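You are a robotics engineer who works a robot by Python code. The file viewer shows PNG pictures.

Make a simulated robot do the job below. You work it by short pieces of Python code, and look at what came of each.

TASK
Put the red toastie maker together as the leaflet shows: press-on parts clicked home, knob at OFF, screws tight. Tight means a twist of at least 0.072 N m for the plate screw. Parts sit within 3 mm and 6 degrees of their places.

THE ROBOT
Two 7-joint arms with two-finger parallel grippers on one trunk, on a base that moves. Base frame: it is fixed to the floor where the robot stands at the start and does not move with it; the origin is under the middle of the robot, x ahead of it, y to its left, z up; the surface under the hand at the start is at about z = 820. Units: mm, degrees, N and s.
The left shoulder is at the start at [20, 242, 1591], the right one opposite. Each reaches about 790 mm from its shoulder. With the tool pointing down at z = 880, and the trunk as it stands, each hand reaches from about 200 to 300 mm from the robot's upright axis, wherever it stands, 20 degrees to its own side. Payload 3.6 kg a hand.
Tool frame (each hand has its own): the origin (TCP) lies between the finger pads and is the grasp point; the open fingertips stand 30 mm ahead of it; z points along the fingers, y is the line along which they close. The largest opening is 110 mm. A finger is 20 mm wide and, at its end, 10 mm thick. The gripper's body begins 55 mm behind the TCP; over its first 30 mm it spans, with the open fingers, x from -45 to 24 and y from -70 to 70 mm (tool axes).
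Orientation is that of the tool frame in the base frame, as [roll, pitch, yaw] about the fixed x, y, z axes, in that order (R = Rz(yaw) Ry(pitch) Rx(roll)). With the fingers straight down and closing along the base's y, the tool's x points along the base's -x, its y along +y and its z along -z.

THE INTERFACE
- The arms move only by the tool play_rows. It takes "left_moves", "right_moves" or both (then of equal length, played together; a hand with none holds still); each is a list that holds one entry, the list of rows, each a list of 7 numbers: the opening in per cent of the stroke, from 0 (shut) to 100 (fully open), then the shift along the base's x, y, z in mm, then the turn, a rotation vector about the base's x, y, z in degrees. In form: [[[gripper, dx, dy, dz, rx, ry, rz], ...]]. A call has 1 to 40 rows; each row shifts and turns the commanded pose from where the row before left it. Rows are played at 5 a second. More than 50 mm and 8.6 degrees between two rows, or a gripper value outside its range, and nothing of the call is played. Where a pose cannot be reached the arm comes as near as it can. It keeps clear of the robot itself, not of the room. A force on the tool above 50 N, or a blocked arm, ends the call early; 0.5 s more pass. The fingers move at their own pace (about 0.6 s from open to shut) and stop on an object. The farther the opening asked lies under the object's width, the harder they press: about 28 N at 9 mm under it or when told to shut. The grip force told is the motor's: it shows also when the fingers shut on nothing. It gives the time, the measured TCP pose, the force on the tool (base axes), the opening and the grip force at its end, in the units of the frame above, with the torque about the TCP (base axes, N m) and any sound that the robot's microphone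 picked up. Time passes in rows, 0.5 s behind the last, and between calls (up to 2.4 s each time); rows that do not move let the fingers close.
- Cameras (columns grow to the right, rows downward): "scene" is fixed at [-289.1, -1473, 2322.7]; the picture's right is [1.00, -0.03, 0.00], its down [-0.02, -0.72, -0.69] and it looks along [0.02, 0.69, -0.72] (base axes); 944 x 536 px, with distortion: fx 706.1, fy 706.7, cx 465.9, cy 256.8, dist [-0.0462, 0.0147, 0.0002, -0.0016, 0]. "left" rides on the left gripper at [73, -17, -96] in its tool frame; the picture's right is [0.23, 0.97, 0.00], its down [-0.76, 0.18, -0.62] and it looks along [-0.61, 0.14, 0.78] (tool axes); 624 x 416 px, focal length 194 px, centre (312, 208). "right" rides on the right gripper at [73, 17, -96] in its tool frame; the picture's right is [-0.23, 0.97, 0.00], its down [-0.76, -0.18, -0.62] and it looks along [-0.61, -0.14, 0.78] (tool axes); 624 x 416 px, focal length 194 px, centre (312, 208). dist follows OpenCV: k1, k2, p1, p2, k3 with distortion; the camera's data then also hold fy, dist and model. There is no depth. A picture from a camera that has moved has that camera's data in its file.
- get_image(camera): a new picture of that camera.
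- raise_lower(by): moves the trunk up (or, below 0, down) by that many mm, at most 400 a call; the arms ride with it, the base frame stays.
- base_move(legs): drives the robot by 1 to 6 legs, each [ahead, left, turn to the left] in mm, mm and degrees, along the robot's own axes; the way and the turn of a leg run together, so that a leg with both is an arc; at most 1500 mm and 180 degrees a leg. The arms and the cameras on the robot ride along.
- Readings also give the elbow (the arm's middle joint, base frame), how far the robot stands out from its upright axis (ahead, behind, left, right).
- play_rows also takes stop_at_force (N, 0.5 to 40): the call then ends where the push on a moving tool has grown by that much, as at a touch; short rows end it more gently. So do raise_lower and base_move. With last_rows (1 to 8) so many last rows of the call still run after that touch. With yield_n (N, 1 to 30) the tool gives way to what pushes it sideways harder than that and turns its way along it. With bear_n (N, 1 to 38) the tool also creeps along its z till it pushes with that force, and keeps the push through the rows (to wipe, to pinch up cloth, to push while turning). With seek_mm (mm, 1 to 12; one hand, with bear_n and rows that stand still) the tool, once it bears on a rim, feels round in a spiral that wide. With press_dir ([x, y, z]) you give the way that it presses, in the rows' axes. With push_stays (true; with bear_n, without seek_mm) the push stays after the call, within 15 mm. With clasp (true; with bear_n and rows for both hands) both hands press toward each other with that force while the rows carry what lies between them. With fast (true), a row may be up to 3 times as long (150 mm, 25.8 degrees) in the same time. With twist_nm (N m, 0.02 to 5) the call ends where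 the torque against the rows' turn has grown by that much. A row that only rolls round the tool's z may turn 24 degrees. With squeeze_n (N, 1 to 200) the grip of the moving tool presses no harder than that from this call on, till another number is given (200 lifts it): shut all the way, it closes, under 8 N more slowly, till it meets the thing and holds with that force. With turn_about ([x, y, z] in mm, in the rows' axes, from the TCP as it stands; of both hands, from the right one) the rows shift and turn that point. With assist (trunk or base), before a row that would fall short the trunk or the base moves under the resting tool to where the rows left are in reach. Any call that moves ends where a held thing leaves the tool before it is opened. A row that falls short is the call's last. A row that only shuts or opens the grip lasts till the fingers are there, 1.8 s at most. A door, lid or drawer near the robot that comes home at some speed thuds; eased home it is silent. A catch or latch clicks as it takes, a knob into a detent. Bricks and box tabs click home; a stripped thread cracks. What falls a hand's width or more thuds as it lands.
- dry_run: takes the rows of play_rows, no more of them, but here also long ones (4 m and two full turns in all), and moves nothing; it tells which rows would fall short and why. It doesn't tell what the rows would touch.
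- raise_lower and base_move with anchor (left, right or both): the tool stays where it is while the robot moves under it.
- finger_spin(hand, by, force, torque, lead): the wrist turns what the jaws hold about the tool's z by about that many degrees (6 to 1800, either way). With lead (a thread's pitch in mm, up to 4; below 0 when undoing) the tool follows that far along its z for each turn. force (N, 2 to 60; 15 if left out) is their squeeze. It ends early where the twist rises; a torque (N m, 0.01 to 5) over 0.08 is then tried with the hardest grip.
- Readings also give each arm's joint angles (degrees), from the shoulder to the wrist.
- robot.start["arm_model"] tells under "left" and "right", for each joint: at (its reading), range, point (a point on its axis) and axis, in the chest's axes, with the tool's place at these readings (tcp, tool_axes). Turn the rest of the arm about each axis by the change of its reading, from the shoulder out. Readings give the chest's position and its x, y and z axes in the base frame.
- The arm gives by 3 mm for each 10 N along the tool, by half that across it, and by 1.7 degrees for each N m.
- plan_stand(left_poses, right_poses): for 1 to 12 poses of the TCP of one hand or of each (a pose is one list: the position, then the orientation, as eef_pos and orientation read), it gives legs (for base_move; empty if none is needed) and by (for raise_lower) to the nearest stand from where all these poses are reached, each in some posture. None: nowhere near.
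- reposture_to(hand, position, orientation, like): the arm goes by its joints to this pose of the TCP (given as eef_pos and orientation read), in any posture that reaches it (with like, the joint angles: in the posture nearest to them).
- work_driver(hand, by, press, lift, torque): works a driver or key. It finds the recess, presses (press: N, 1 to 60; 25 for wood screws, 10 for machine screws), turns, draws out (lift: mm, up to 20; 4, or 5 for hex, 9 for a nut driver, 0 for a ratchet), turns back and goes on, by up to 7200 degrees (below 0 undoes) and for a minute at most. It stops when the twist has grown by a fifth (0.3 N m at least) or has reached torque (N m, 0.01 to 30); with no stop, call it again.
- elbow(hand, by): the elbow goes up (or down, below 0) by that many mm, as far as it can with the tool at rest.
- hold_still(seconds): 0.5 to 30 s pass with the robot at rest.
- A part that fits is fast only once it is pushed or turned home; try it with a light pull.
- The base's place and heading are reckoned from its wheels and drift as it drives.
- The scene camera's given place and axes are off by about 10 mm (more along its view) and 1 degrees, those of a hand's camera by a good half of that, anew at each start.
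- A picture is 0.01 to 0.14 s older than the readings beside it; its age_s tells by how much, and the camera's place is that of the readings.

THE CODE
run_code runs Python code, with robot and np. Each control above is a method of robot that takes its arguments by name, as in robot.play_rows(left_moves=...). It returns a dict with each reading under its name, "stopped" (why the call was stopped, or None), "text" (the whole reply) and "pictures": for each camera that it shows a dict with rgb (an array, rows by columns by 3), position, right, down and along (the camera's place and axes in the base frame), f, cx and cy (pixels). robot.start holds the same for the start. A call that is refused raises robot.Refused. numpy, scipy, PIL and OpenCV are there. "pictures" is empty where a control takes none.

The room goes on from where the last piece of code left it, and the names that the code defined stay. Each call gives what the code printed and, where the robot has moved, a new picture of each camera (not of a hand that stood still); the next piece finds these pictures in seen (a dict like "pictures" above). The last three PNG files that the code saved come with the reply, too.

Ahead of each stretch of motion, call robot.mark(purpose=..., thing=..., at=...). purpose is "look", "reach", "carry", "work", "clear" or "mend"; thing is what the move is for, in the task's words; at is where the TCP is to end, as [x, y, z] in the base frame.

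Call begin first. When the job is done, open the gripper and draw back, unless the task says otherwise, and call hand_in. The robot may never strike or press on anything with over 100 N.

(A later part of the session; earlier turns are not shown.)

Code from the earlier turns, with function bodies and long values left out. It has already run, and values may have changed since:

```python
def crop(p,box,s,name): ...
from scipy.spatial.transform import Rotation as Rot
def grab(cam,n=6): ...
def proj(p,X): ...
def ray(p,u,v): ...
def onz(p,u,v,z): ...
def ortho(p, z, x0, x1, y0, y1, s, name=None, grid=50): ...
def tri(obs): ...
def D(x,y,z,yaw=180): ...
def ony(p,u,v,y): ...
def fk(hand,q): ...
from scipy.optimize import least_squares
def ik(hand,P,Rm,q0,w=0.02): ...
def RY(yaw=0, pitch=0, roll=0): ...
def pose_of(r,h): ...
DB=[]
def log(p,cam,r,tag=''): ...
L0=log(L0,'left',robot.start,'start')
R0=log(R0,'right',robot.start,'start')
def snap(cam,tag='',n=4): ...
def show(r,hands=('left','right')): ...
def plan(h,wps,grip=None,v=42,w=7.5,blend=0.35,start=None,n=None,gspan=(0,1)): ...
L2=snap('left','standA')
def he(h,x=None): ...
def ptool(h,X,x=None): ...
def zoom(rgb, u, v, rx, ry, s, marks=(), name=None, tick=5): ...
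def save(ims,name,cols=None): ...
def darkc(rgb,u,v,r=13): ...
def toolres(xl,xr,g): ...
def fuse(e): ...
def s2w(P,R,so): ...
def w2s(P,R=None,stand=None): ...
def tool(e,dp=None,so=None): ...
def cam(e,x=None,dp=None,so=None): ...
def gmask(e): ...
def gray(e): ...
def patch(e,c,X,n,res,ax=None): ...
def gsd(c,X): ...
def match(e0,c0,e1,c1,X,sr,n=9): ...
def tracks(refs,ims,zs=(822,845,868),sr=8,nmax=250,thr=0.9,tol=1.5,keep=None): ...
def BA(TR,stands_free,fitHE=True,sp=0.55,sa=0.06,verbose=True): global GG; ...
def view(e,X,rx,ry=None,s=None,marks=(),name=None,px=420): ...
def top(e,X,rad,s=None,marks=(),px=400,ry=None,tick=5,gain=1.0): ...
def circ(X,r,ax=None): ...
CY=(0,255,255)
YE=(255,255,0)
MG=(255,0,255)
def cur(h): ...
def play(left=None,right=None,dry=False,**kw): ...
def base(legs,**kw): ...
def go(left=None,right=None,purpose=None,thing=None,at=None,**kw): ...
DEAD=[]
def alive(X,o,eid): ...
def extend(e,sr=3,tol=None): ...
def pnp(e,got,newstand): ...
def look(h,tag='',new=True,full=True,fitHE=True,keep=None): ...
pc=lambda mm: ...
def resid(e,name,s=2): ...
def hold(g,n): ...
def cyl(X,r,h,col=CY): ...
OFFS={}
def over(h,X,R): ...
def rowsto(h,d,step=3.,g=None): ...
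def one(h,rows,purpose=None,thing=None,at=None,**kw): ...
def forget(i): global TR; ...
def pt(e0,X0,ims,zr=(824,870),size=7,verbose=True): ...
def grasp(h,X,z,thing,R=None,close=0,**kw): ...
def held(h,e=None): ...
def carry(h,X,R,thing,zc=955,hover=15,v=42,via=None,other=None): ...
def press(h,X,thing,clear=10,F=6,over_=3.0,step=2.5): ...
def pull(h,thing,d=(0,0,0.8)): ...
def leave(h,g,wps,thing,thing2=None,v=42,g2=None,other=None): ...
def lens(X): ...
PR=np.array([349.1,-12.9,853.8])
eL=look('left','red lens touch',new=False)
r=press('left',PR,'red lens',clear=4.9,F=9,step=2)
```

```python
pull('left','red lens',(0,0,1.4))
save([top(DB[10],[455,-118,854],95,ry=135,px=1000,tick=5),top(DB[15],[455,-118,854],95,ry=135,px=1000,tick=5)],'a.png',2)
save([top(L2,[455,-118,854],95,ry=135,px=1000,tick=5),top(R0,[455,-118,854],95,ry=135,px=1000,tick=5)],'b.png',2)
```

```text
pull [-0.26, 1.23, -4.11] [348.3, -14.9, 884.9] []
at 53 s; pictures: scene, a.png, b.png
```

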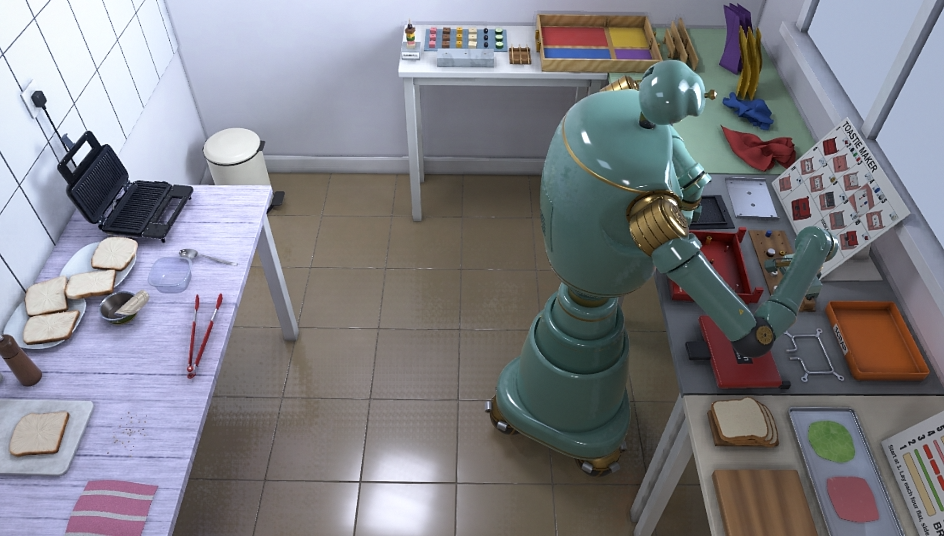

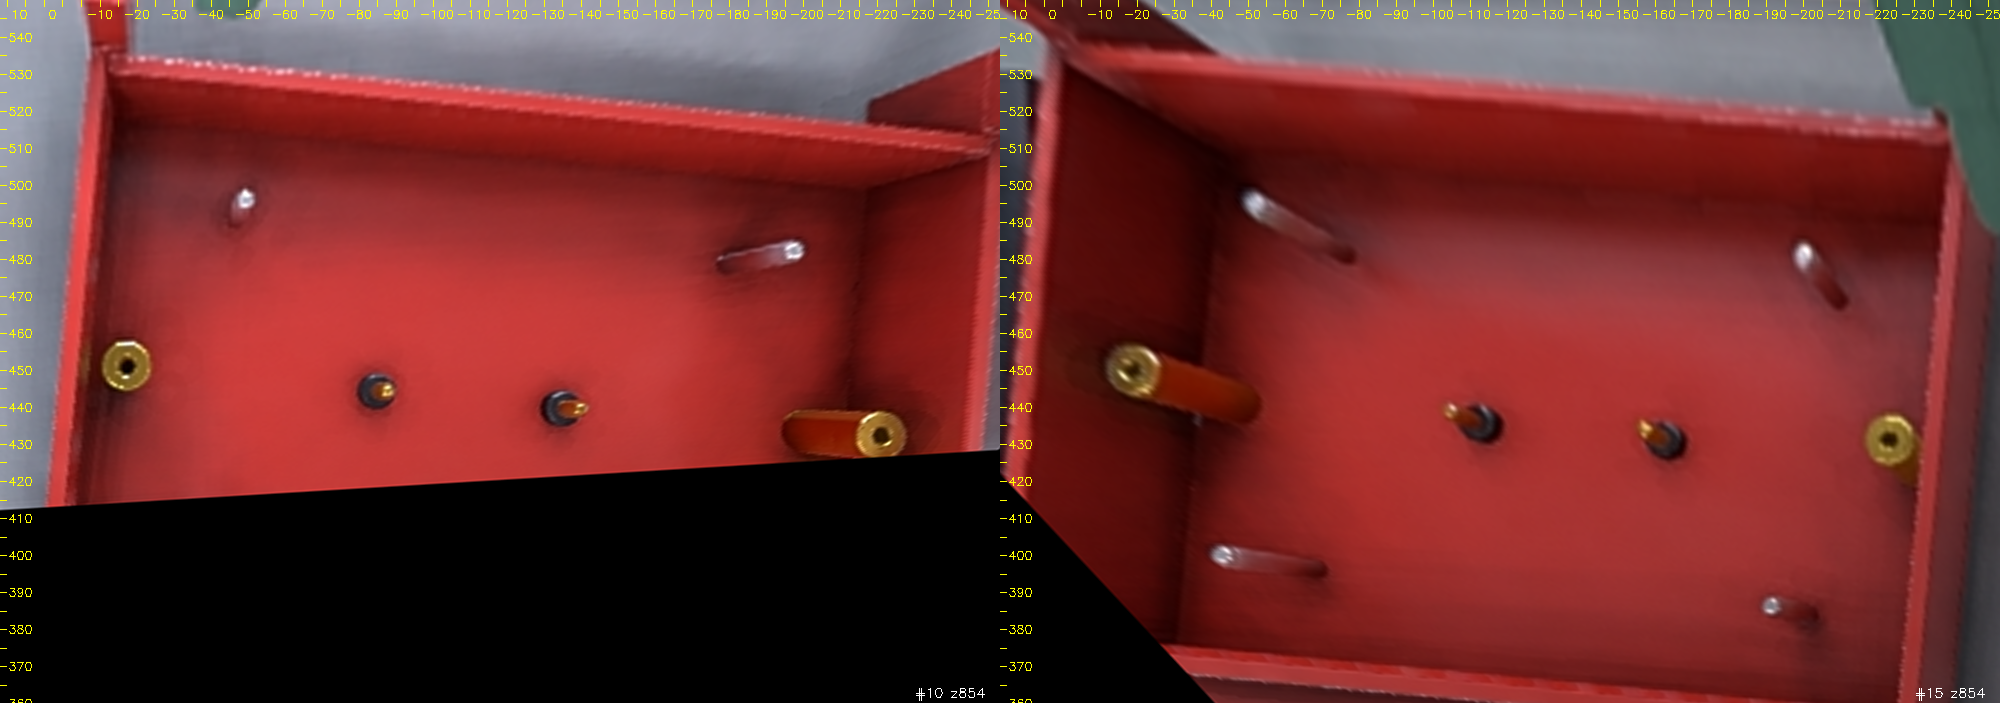

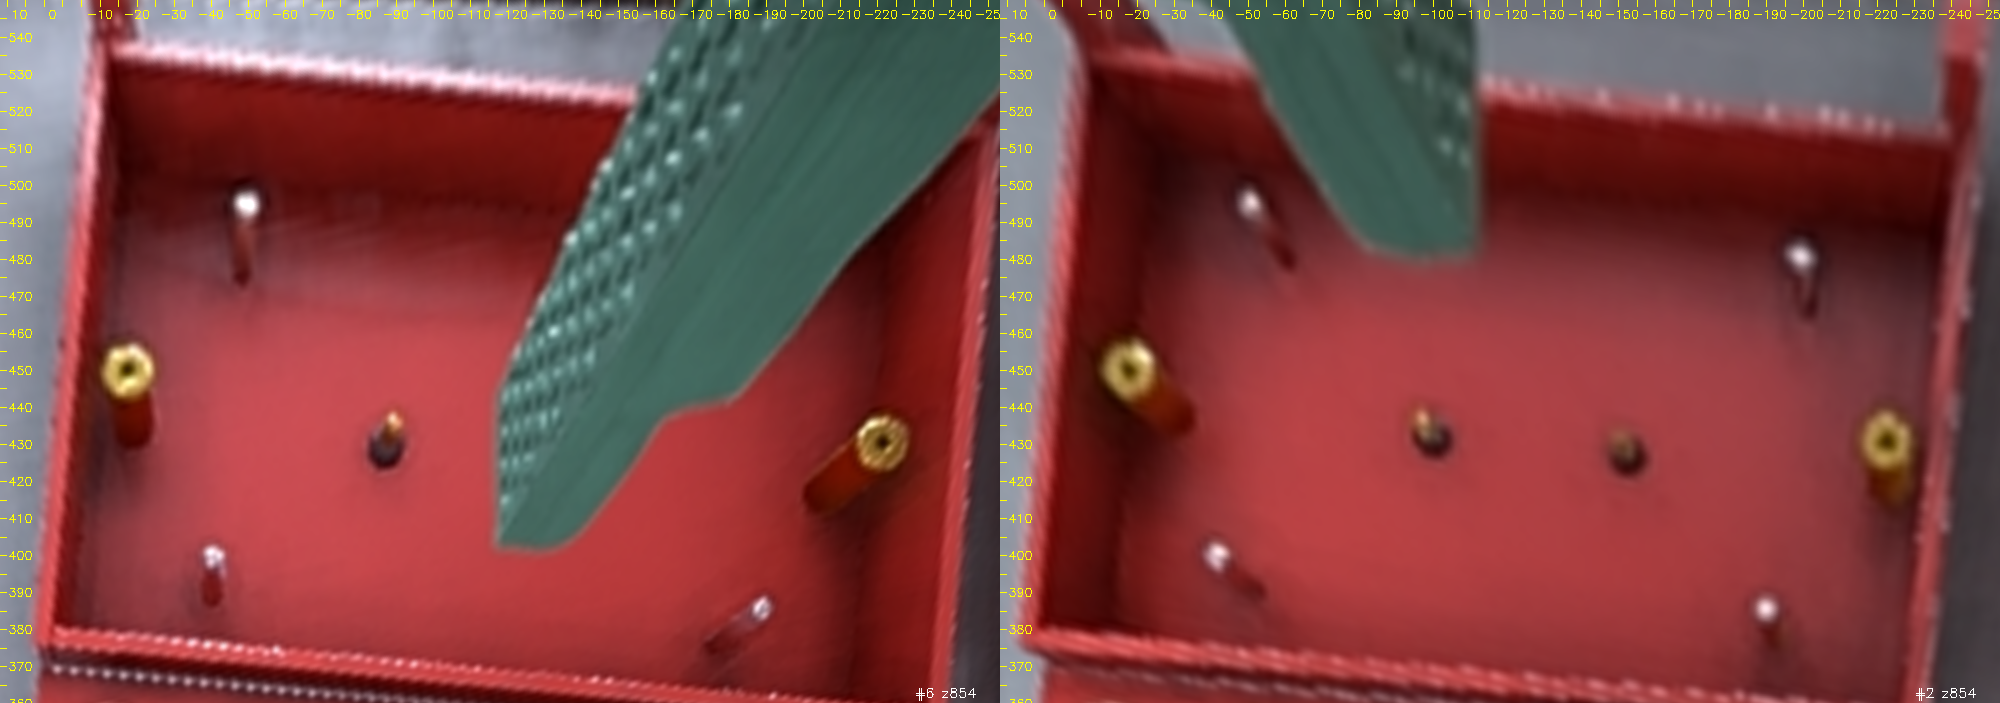

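```python
HS=np.array([441.0,-120.0,-5.35])
def H(x,y,z,hs=None):
    hs=HS if hs is None else hs; c,s=np.cos(np.radians(hs[2])),np.sin(np.radians(hs[2]))
    return np.array([hs[0]+c*x-s*y,hs[1]+s*x+c*y,z])
def rect(f,x0,x1,y0,y1,z): return np.array([f(x0,y0,z),f(x1,y0,z),f(x1,y1,z),f(x0,y1,z),f(x0,y0,z)])
def hmodel():
    m=[]
    for sx in(-1,1):
        for sy in(-1,1): m+=cyl(H(47.5*sx,75*sy,825),2.5,28)
        m+=cyl(H(0,102.5*sx,825),6.5,28.3)+cyl(H(0,28*sx,825),5.5,3)+[(circ(H(0,28*sx,835),2.2),YE)]
    m+=[(rect(H,-76,76,-113,113,864),YE),(rect(H,-80,80,-117,117,864),YE),(rect(H,-76,76,-113,113,825),MG)]
    return m
save([view(DB[10],H(45,0,850),185,80,s=4,marks=hmodel()),view(DB[15],H(0,0,850),150,80,s=5,marks=hmodel())],'a.png',1)
RF=np.array([643.1,183.2,-4.2])
def Rf(x,y,z): return H(x,y,z,RF)
def rmodel(f,z=820):
    m=[(rect(f,-65,65,-90,90,z+1.5),YE)]+[(rect(f,-65,65,s*88,s*90,z+12),MG) for s in(-1,1)]
    return m+[(circ(f(47.5*a,75*b,z+1.5),3.5),CY) for a in(-1,1) for b in (-1,1)]+[(circ(f(0,28*b,z+1.5),6.5),CY) for b in(-1,1)]
save([view(DB[k],Rf(0,0,825),115,90,s=3.5,marks=rmodel(Rf)) for k in (16,18,19,21)],'b.png',2)
```

```text
at 53 s; pictures: a.png, b.png
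```

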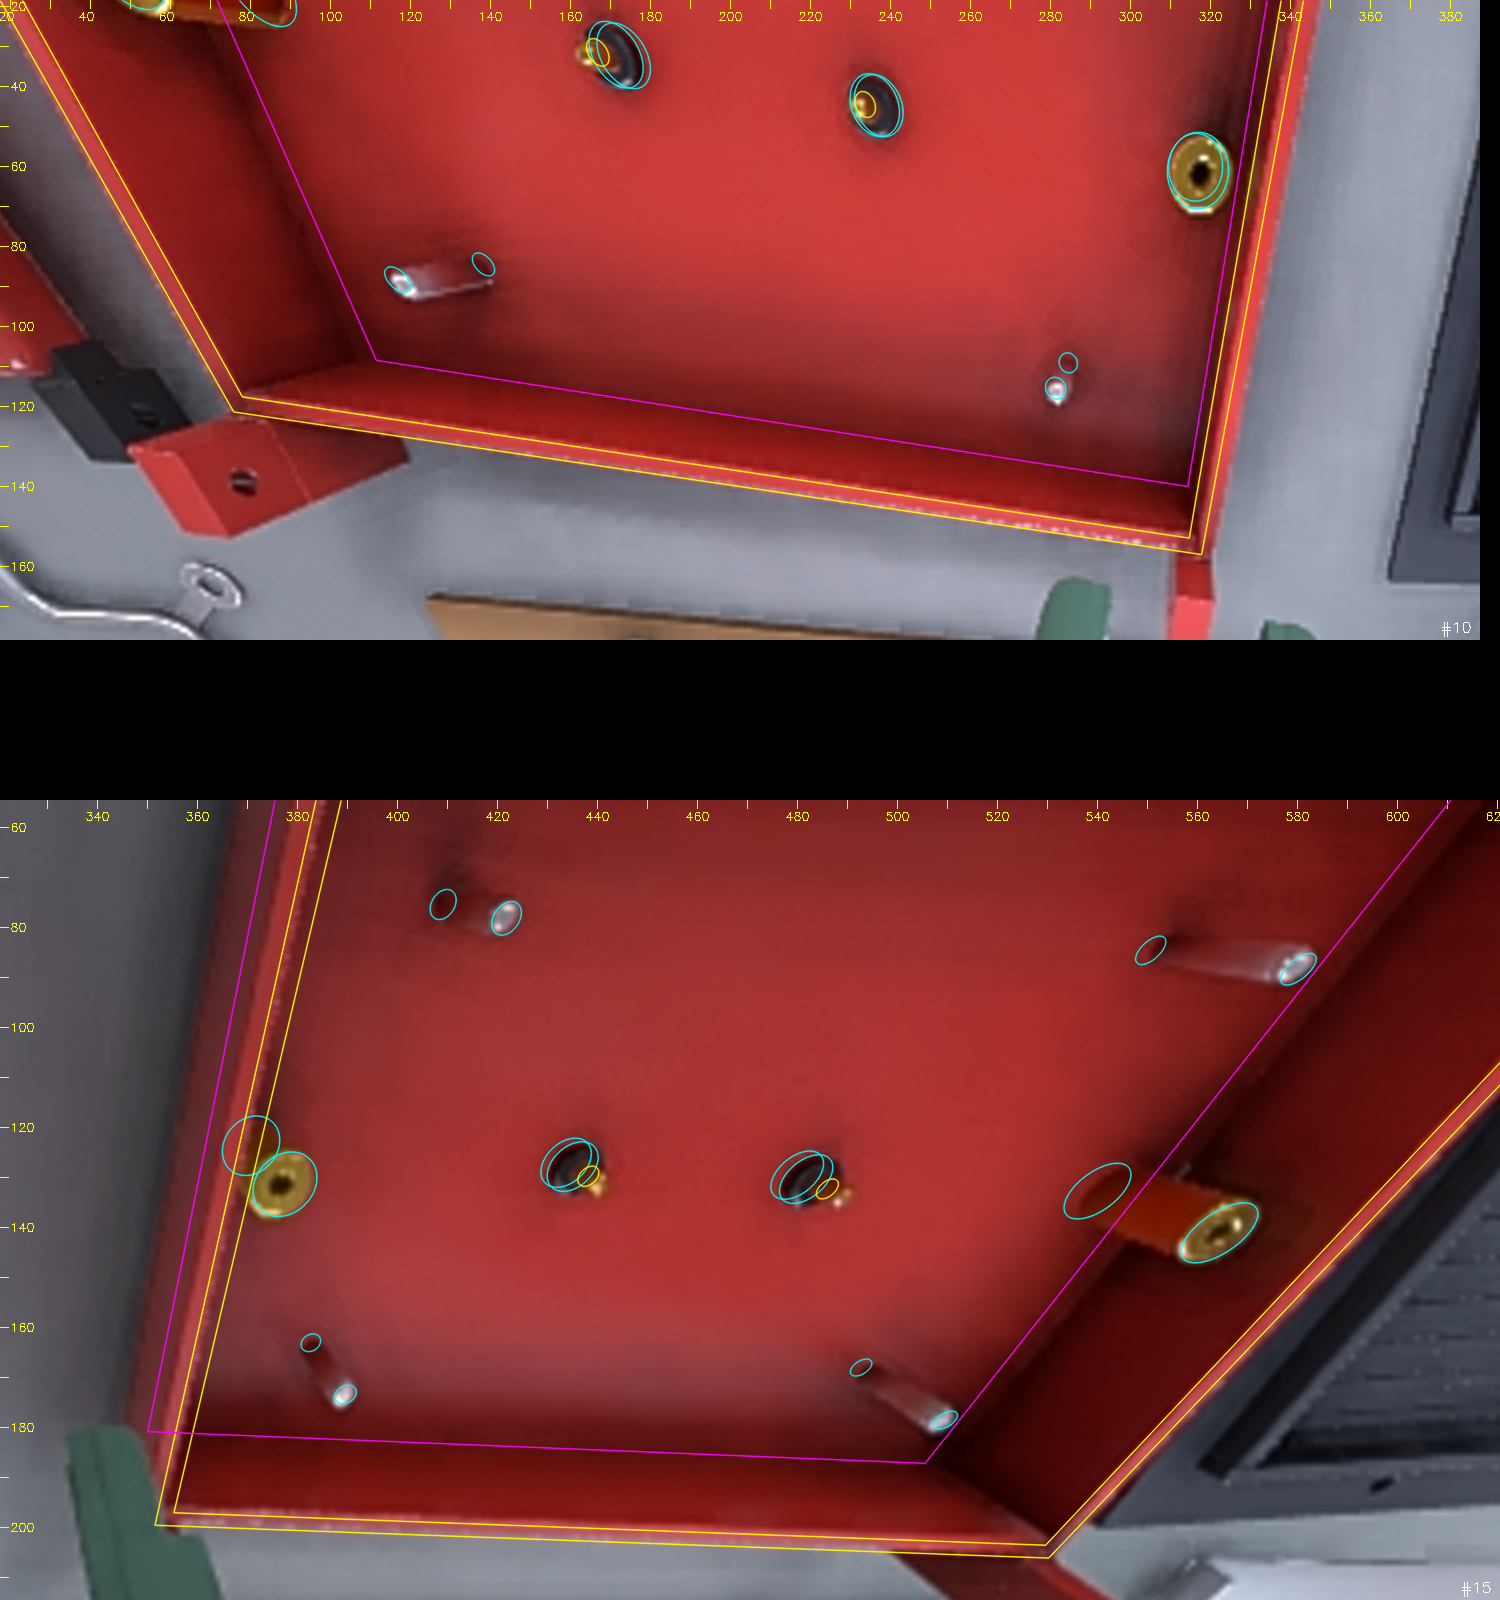

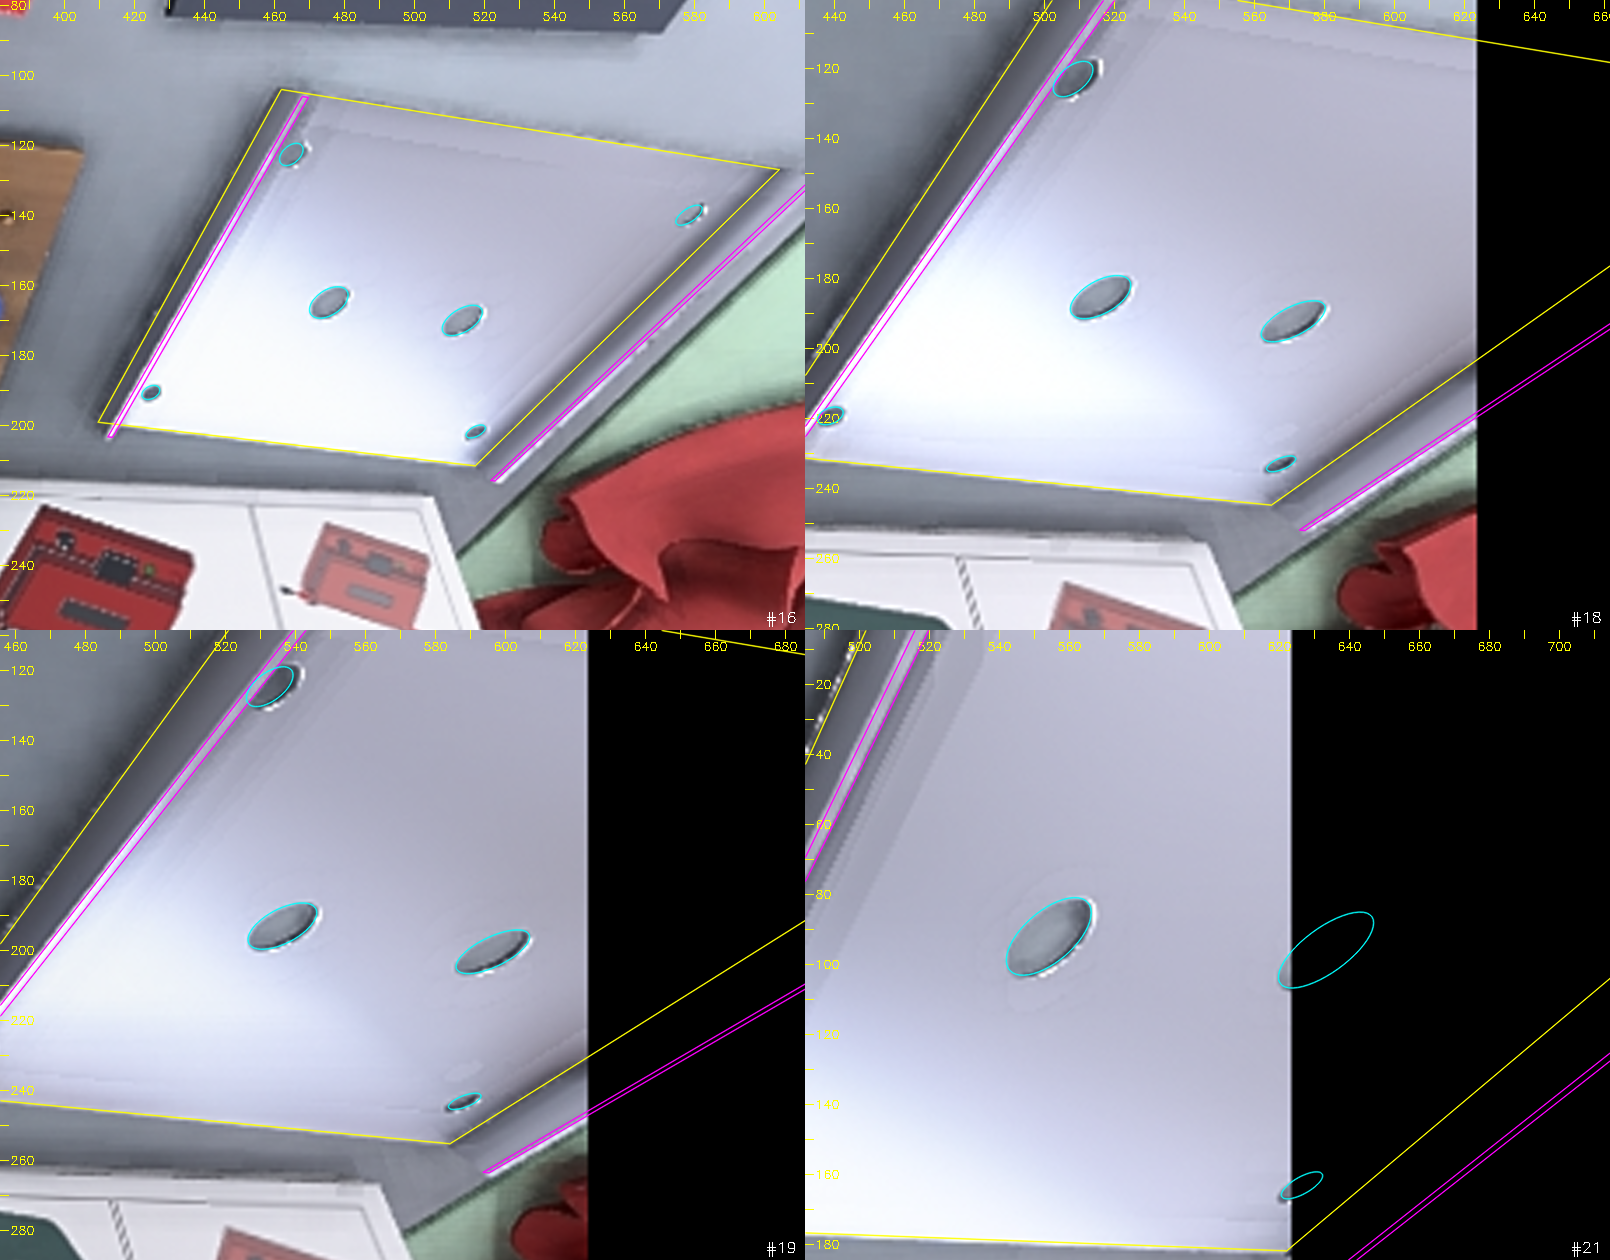

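```python
G=Rf(22,90,0); P,R=cur('left'); print(G)
eL=leave('left',19.5,[(P+[3,0,32],None),((440,90,935),RY(-12)),((G[0]-15,G[1]-10,905),RY(-4.2)),((G[0],G[1],872),None)],'red lens','reflector',g2=14)
def rmodel(f,z=820):
    m=[(rect(f,-65,65,-91,91,z+2),YE)]+[(rect(f,-65,65,s*89,s*91,z+12.3),MG) for s in(-1,1)]
    return m+[(circ(f(47.5*a,75*b,z+2),3.7),CY) for a in(-1,1) for b in (-1,1)]+[(circ(f(0,28*b,z+2),6.5),CY) for b in(-1,1)]
save([zoom(eL['rgb'],200,130,200,130,4,marks=[(proj(cam(eL),m),c) for m,c in rmodel(Rf)],tick=10)],'a.png')
```

```text
[671.63235624 271.34706261   0.        ]
dry: every row is in reach
t 56.9 stopped: None
  left [673.4, 274.6, 874.0] [-179.7, -0.1, 175.6] F [-0.9, -0.2, 0.3] T [-0.04, 0.0, 0.0] w 13.6 g 0.1 q [62.0, 32.2, -45.9, 43.2, 86.0, -102.2, 29.0] el [387.1, 261.0, 1109.6]
  > left joints allow a turn about the tool's z of: [200.0, -140.0]
  base [91.0, -128.3, 0.0] chest [127.9, -128.5, 1246.2]
#25 left matched 9 err 2.15 new 14 P [674.32 273.18 873.94] rot [-0.37  0.   -4.44] dp [-0.22 -0.06  0.09 -0.01  0.    0.02] so [ 0.97 -0.54 -0.05 -0.04]
at 57 s; pictures: scene, left, a.png
```

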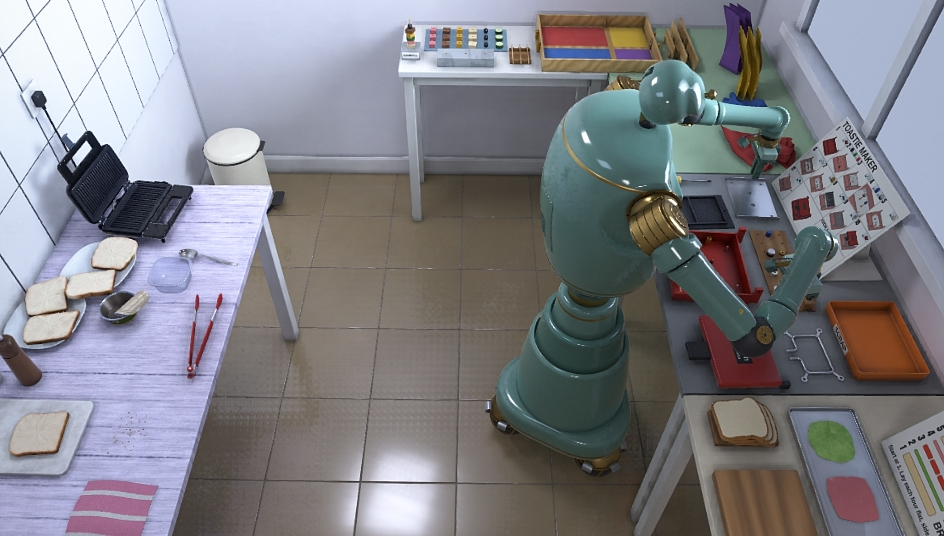

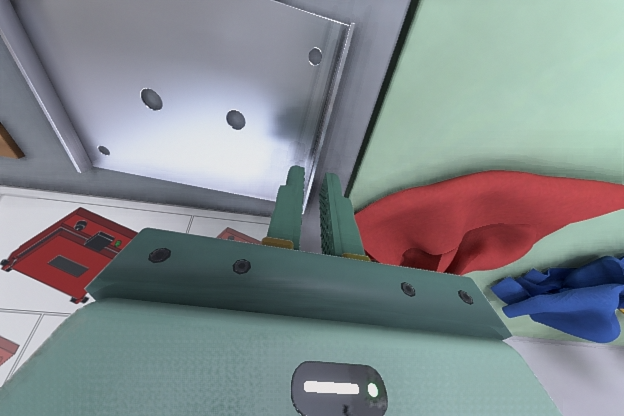

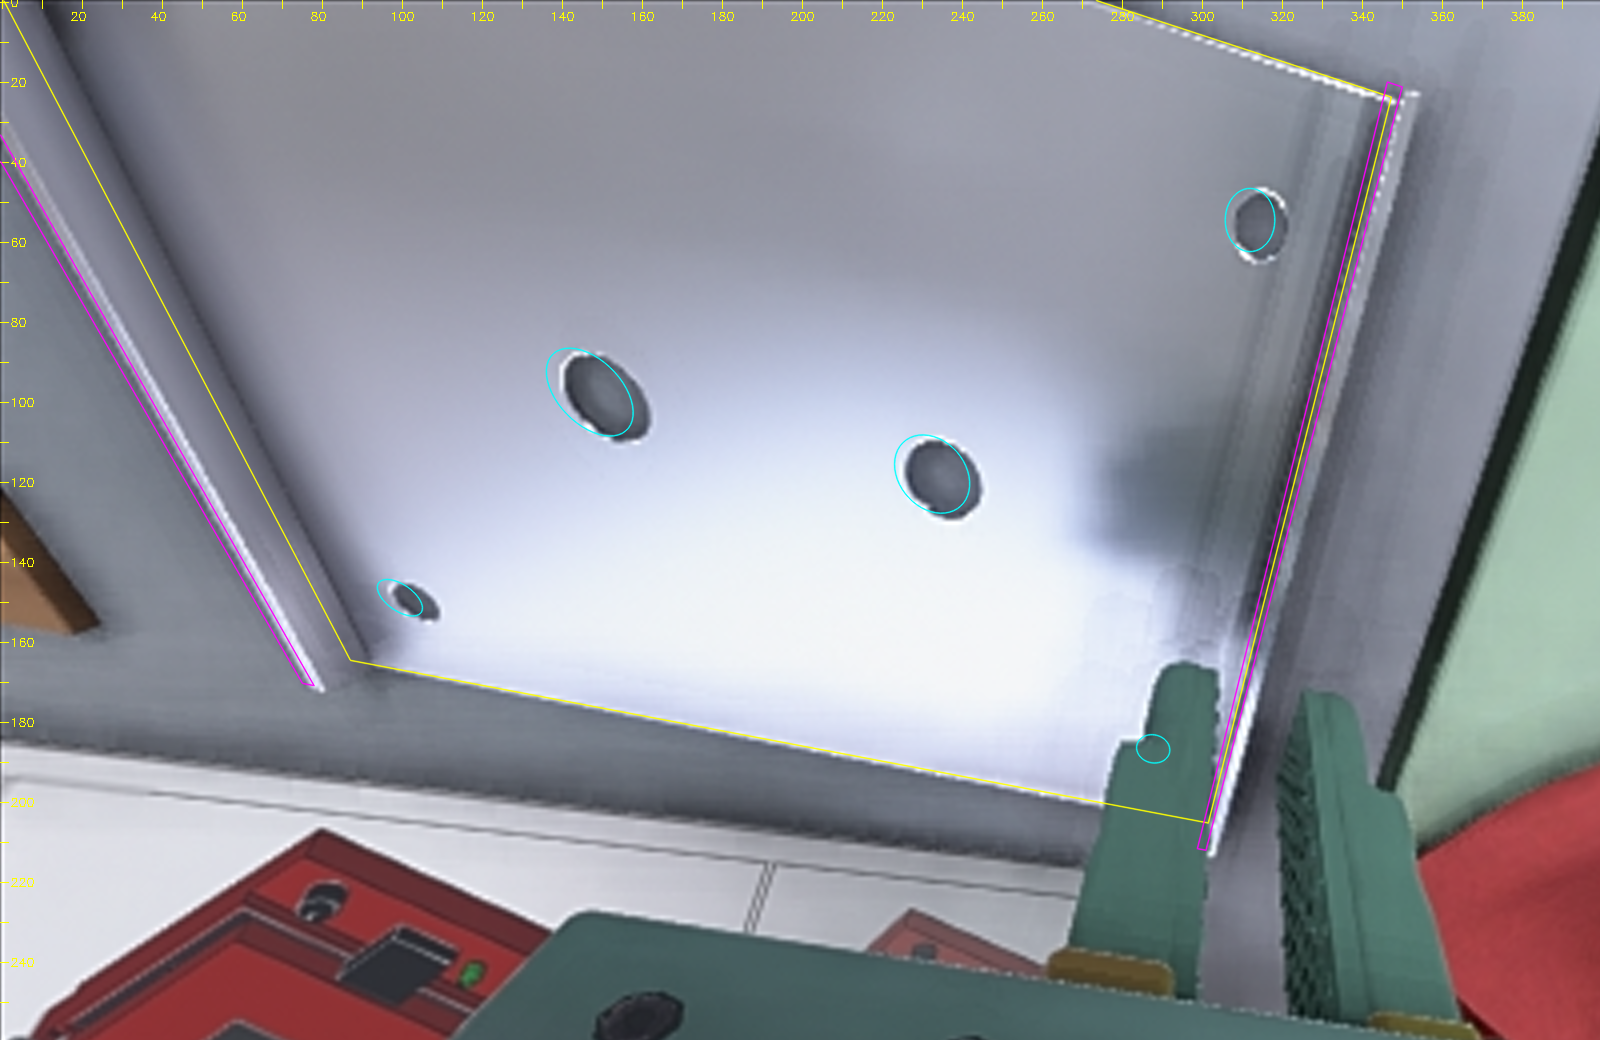

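```python
def fitpose(obs,x0,sig):
    """obs: (picture, model point, (u,v)); pose = x,y,z,rx,ry,rz"""
    x0=np.array(x0,float); sig=np.array(sig,float); C={e['id']:cam(e) for e,_,_ in obs}
    def f(x):
        R=Rot.from_euler('xyz',x[3:],degrees=True).as_matrix()
        return np.r_[np.concatenate([(proj(C[e['id']],x[:3]+R@np.array(m,float))-u)/0.3 for e,m,u in obs]),(x-x0)/sig]
    s=least_squares(f,x0); print('pose',s.x.round(2),'res',(s.fun[:-6]*0.3).round(1),'sd',np.sqrt(np.diag(np.linalg.inv(s.jac.T@s.jac))).round(2)); return s.x
def fr(x):
    R=Rot.from_euler('xyz',x[3:],degrees=True).as_matrix()
    return lambda a,b,c: x[:3]+R@np.array([a,b,c],float)
ob=[(eL,(-47.5,75,2),(314.8,55.8)),(eL,(0,28,2),(235.1,119.1)),(eL,(0,-28,2),(150.4,98.6)),(eL,(47.5,-75,2),(102.9,149.6))]
XR=fitpose(ob,[643,184,820,0,0,-4.2],[5,5,2,.05,.05,2])
print(fr(XR)(22,90,0), tool(eL)[0])
```

```text
pose [643.43 184.9  819.49   0.01   0.    -4.15] res [-0.1 -0.   0.2 -0.1  0.1  0.2 -0.2 -0. ] sd [0.1  0.15 0.27 0.05 0.05 0.07]
[671.89474917 273.07361293 819.50097091] [674.31675565 273.17636174 873.93922861]
at 57 s; pictures: none, as the robot has not moved
```

```python
G=fr(XR)(22,90,0)
rows=plan('left',[((G[0],G[1],862),RY(-4.15)),((G[0],G[1],851.3),None)],v=5)
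r=one('left',rows,'reach','reflector',[G[0],G[1],851.5],stop_at_force=3)
r=one('left',hold(0,1)+hold(0,2),nodry=True)
eL=look('left','reflector gripped',new=False,full=False)
save([zoom(eL['rgb'],200,130,200,130,4,marks=[(proj(cam(eL),m),c) for m,c in rmodel(fr(XR),0)],tick=10)],'a.png')
```

```text
dry: every row is in reach
t 58.4 stopped: None
  left [670.9, 272.7, 853.0] [-179.8, 0.1, 176.1] F [0.5, -0.5, 2.8] T [-0.05, 0.05, 0.0] w 13.7 g 0.0 q [60.7, 31.0, -46.2, 40.7, 83.7, -98.1, 26.8] el [388.3, 253.6, 1101.0]
  > left joints allow a turn about the tool's z of: [200.0, -140.0]
  base [91.1, -128.3, 0.0] chest [127.8, -128.6, 1246.2]
t 59.4 stopped: None
  left [671.1, 272.2, 853.1] [179.8, 0.1, 175.9] F [-1.2, -0.6, 3.8] T [-0.05, 0.08, -0.09] w 1.9 g 27.9 q [60.8, 30.9, -46.5, 40.8, 83.4, -98.1, 27.0] el [388.3, 253.6, 1101.0]
  > left_mean force: [-0.92, -0.39, 3.37]
  > right_mean force: [-0.13, 0.09, 0.17]
  > left joints allow a turn about the tool's z of: [200.0, -140.0]
  base [91.1, -128.3, 0.0] chest [127.5, -130.7, 1243.9]
#26 left matched 20 err 0.22 new 0 P [672.23 273.19 851.65] rot [ 0.25 -0.12 -4.17] dp [ 0.3   1.73 -0.85  0.02 -0.01 -0.  ] so [ 0.97 -0.54 -0.05 -0.04]
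at 59 s; pictures: scene, left, a.png
```

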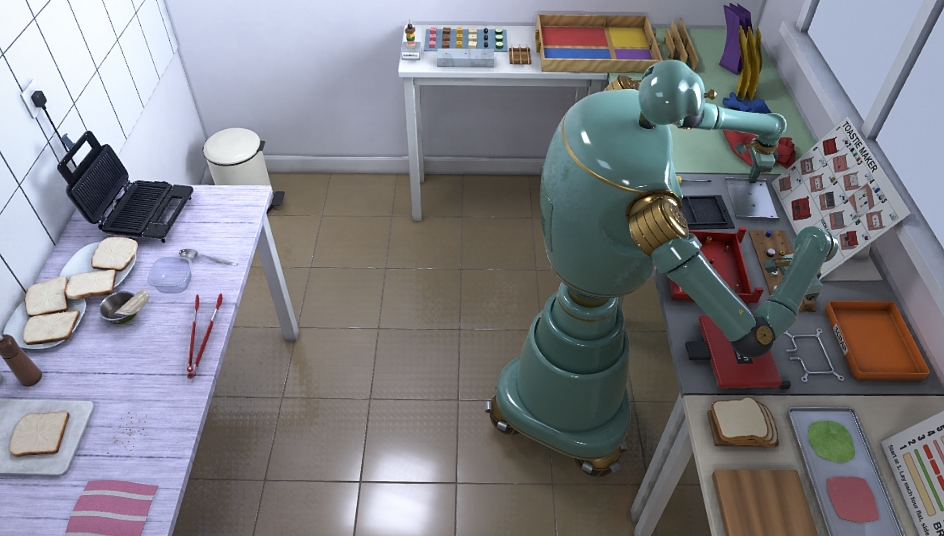

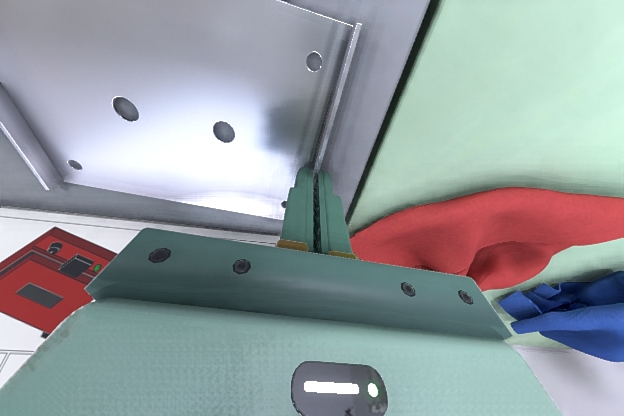

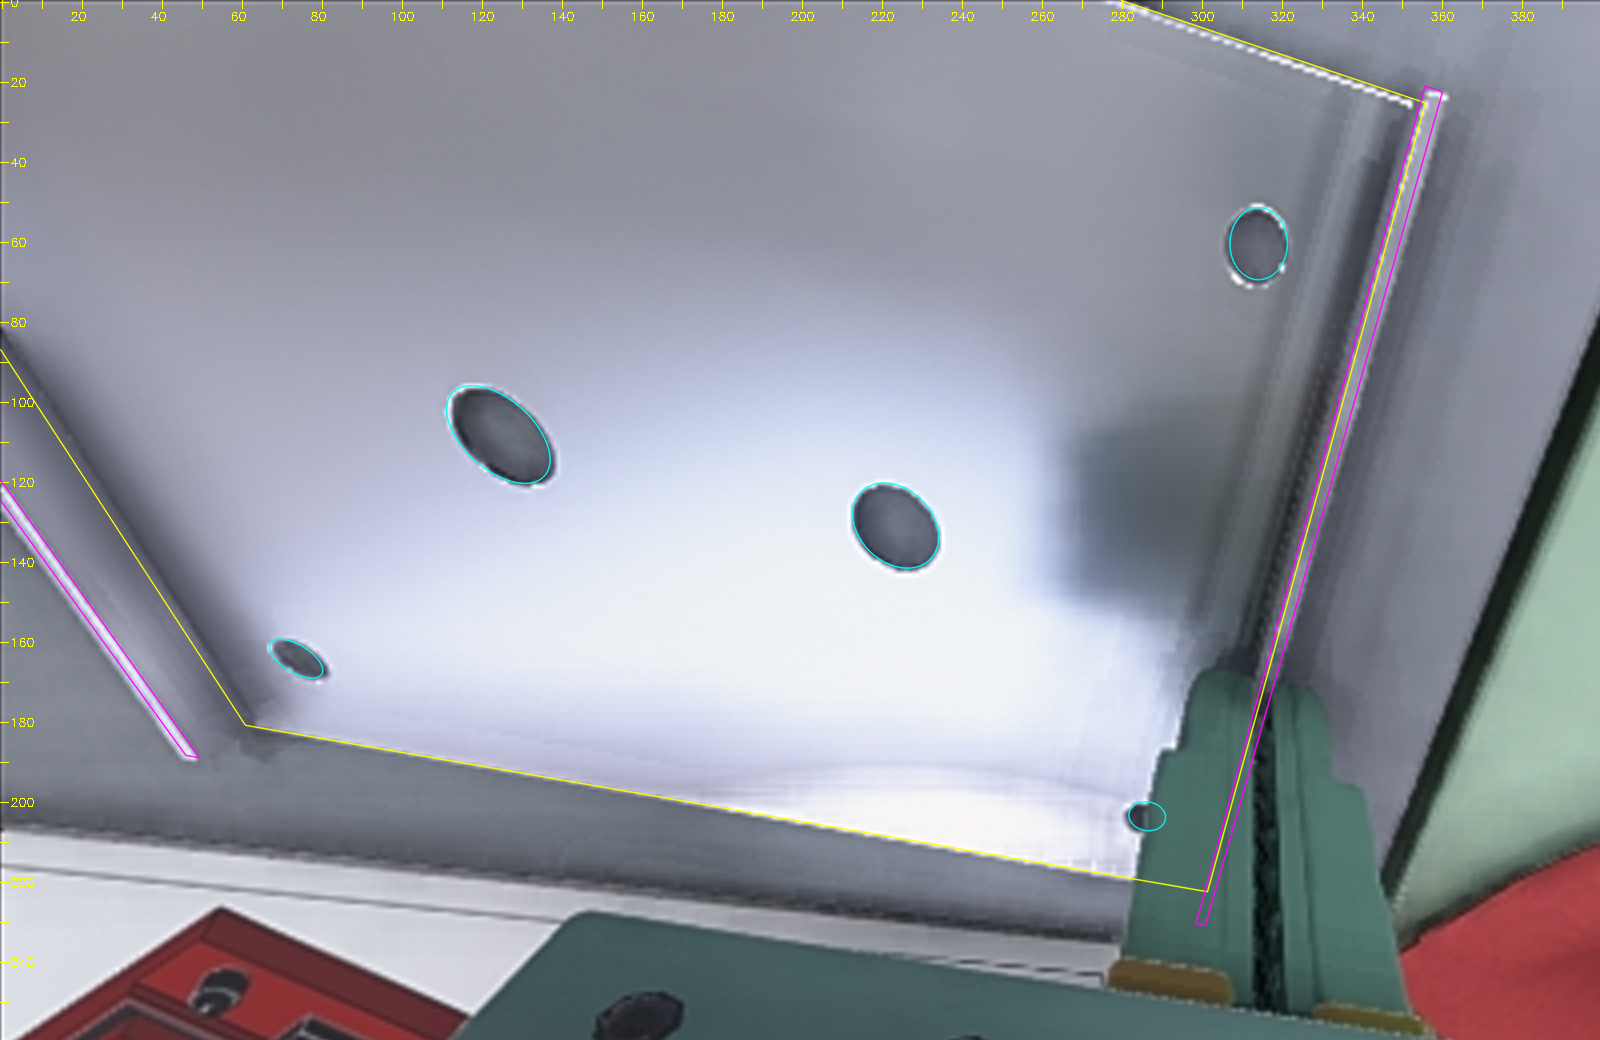

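```python
eG=eL; P,R=tool(eL)
DEAD.append((565,725,80,290,27))
r=one('left',plan('left',[(P+[0,0,35],None)],v=12)+hold(0,3),'carry','reflector',P+[0,0,35])
eL=look('left','reflector lifted',new=False,full=False)
def T4(P,R): M=np.eye(4); M[:3,:3]=R; M[:3,3]=P; return M
def X4(x): return T4(x[:3],Rot.from_euler('xyz',x[3:],degrees=True).as_matrix())
def X6(M): return np.r_[M[:3,3],Rot.from_matrix(M[:3,:3]).as_euler('xyz',degrees=True)]
INH=np.linalg.inv(T4(P,R))@X4(XR)
xr=X6(T4(*tool(eL))@INH)
save([zoom(eL['rgb'],200,130,200,130,4,marks=[(proj(cam(eL),m),c) for m,c in rmodel(fr(xr),0)],tick=10)],'a.png')
```

```text
dry: every row is in reach
t 61.1 stopped: None
  left [669.2, 273.1, 886.2] [179.7, 0.2, 176.2] F [0.1, -0.4, -1.7] T [0.15, -0.05, 0.03] w 1.9 g 27.9 q [60.9, 34.4, -45.3, 49.2, 87.4, -105.6, 33.8] el [381.9, 270.1, 1104.2]
  > left_mean force: [-0.21, -0.29, -1.56]
  > right_mean force: [-0.08, 0.43, 0.2]
  > left joints allow a turn about the tool's z of: [200.0, -140.0]
  base [91.1, -128.3, 0.0] chest [129.5, -129.9, 1246.4]
#27 left matched 0 err None new 0 P [670.68 272.39 886.42] rot [ 0.23 -0.2  -3.89] dp [0. 0. 0. 0. 0. 0.] so [ 0.97 -0.54 -0.05 -0.04]
at 61 s; pictures: scene, left, a.png
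```

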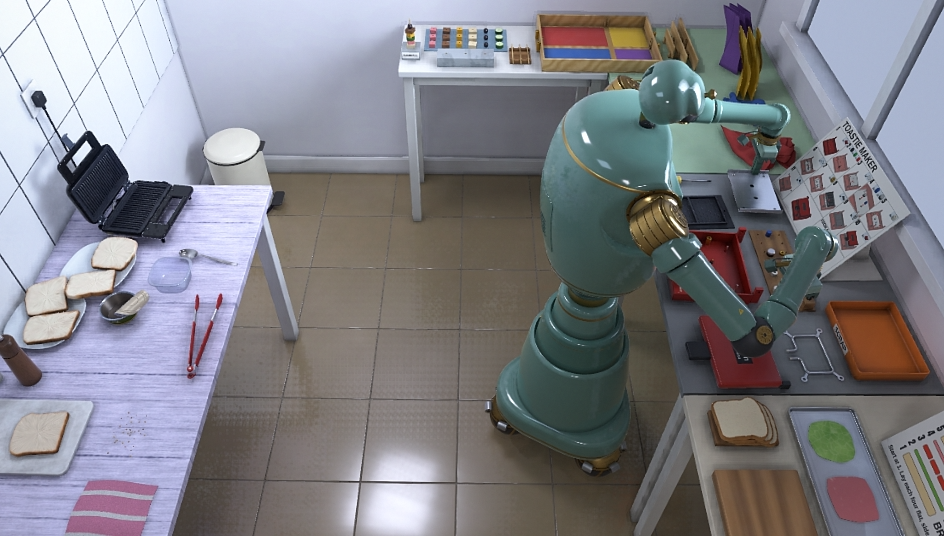

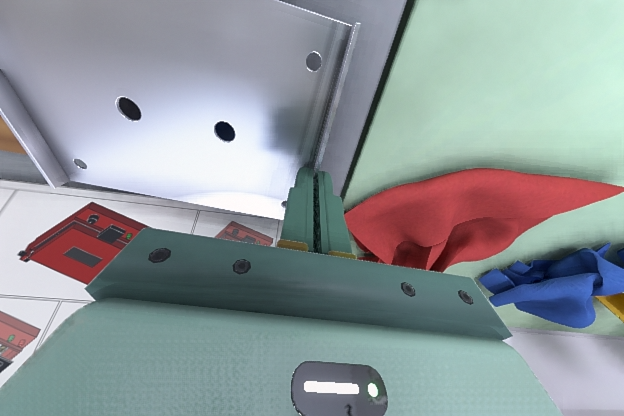

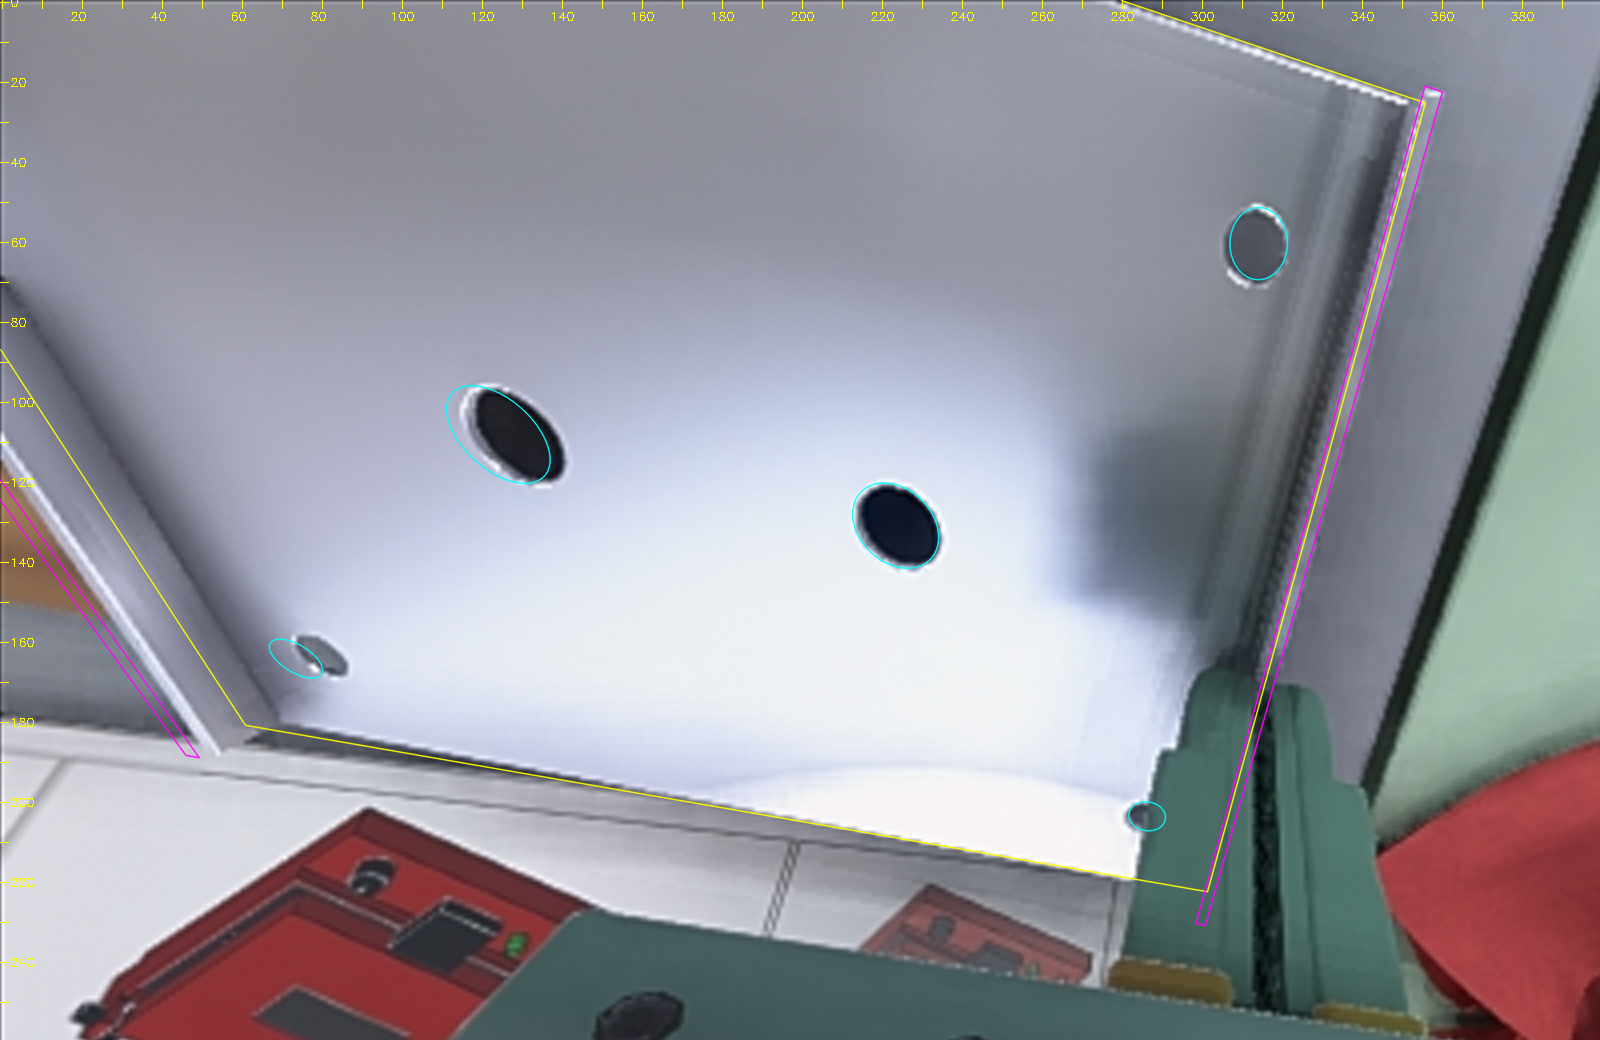

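```python
RH=[(-47.5,75,2),(0,28,2),(0,-28,2),(47.5,-75,2)]
ob=list(zip([eL]*4,RH,[(313.6,61.1),(224.1,131.4),(127.9,108.4),(79.6,163.4)]))
# pose as a sag about the pinch
def fit_inhand(e,ob,INH0,piv,sig=(.3,.15,.3,3,1,.3)):
    c=cam(e); W=T4(*tool(e)); sig=np.array(sig); Tp=T4(np.array(piv,float),np.eye(3))
    M=lambda x: INH0@Tp@X4(x)@np.linalg.inv(Tp)
    def f(x):
        A=W@M(x); return np.r_[np.concatenate([(proj(c,A[:3,:3]@np.array(m,float)+A[:3,3])-u)/0.3 for _,m,u in ob]),x/sig]
    s=least_squares(f,np.zeros(6)); print('change',s.x.round(2),'res',(s.fun[:-6]*.3).round(1)); return M(s.x)
INH=fit_inhand(eL,ob,INH,(22,90,7))
def tcp_for(x,INH):
    M=X4(np.array(x,float))@np.linalg.inv(INH); return M[:3,3],M[:3,:3]
HS=np.array([441.3,-119.8,-5.35])
Pt,Rt=tcp_for([HS[0],HS[1],868,0,0,HS[2]],INH); print(Pt)
P,R=cur('left')
rows=plan('left',[((630,235,940),Rt),((490,110,945),None),((Pt[0],Pt[1]+10,935),None),(Pt+[0,0,10],None),(Pt,None)],v=28)+hold(0,2)
r=one('left',rows,'carry','reflector',Pt)
eL=look('left','reflector over',new=False); eR=look('right','reflector over',new=False)
xr=X6(T4(*tool(eL))@INH); print(xr.round(2))
def hmodel():
    m=[]
    for sx in(-1,1):
        for sy in(-1,1): m+=[(circ(H(47.5*sx,75*sy,853),2.5),(0,255,0))]
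        m+=[(circ(H(0,102.5*sx,853.3),6.8),(0,255,0)),(circ(H(0,102.5*sx,853.3),2),(0,255,0))]
    m+=[(rect(H,-76.5,76.5,-114,114,864),(0,255,0)),(rect(H,-80.5,80.5,-118,118,864),(0,255,0))]
    return m
def over_(e,u,v,rx,ry,s,ms,tick=10): return zoom(e['rgb'],u,v,rx,ry,s,marks=[(proj(cam(e),np.array(m)),c) for m,c in ms],tick=tick)
save([over_(eL,210,125,210,125,4,rmodel(fr(xr),0)+hmodel())],'a.png')
save([over_(eR,504,80,120,80,6,rmodel(fr(xr),0)+hmodel())],'b.png')
```

```text
change [ 0.15 -0.04  0.06  1.28  0.08  0.25] res [ 0.  -0.1  0.2 -0.1  0.   0.4 -0.1 -0.3]
[471.80536704 -31.51097204 900.08341041]
dry: every row is in reach
t 65.0 stopped: None
  left [470.5, -29.9, 900.5] [-178.9, 0.1, 174.1] F [0.0, -0.2, -1.9] T [0.14, -0.03, 0.0] w 1.9 g 28.4 q [51.7, 29.0, -68.0, 112.5, 97.7, -124.2, 110.0] el [361.7, 240.9, 1053.6]
  > left_mean force: [0.46, -0.52, -1.33]
  > right_mean force: [-0.08, -0.15, 0.23]
  > left joints allow a turn about the tool's z of: [290.0, -60.0]
  base [91.1, -128.3, 0.0] chest [129.5, -130.1, 1246.2]
#28 left matched 42 err 0.72 new 0 P [471.19 -31.33 900.18] rot [-1.13 -0.13 -5.86] dp [-0.07 -1.13 -0.49  0.02  0.02  0.04] so [ 0.92 -0.58 -0.07 -0.02]
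#29 right matched 154 err 0.15 new 0 P [ 544.29 -338.51  965.52] rot [ 0.11 -0.39 10.24] dp [ 0.71  0.15  0.11  0.07 -0.01 -0.01] so [ 1.02 -0.63 -0.07 -0.02]
[ 440.3  -119.56  868.25   -0.09    0.08   -5.59]
at 65 s; pictures: scene, left, a.png, b.png
```

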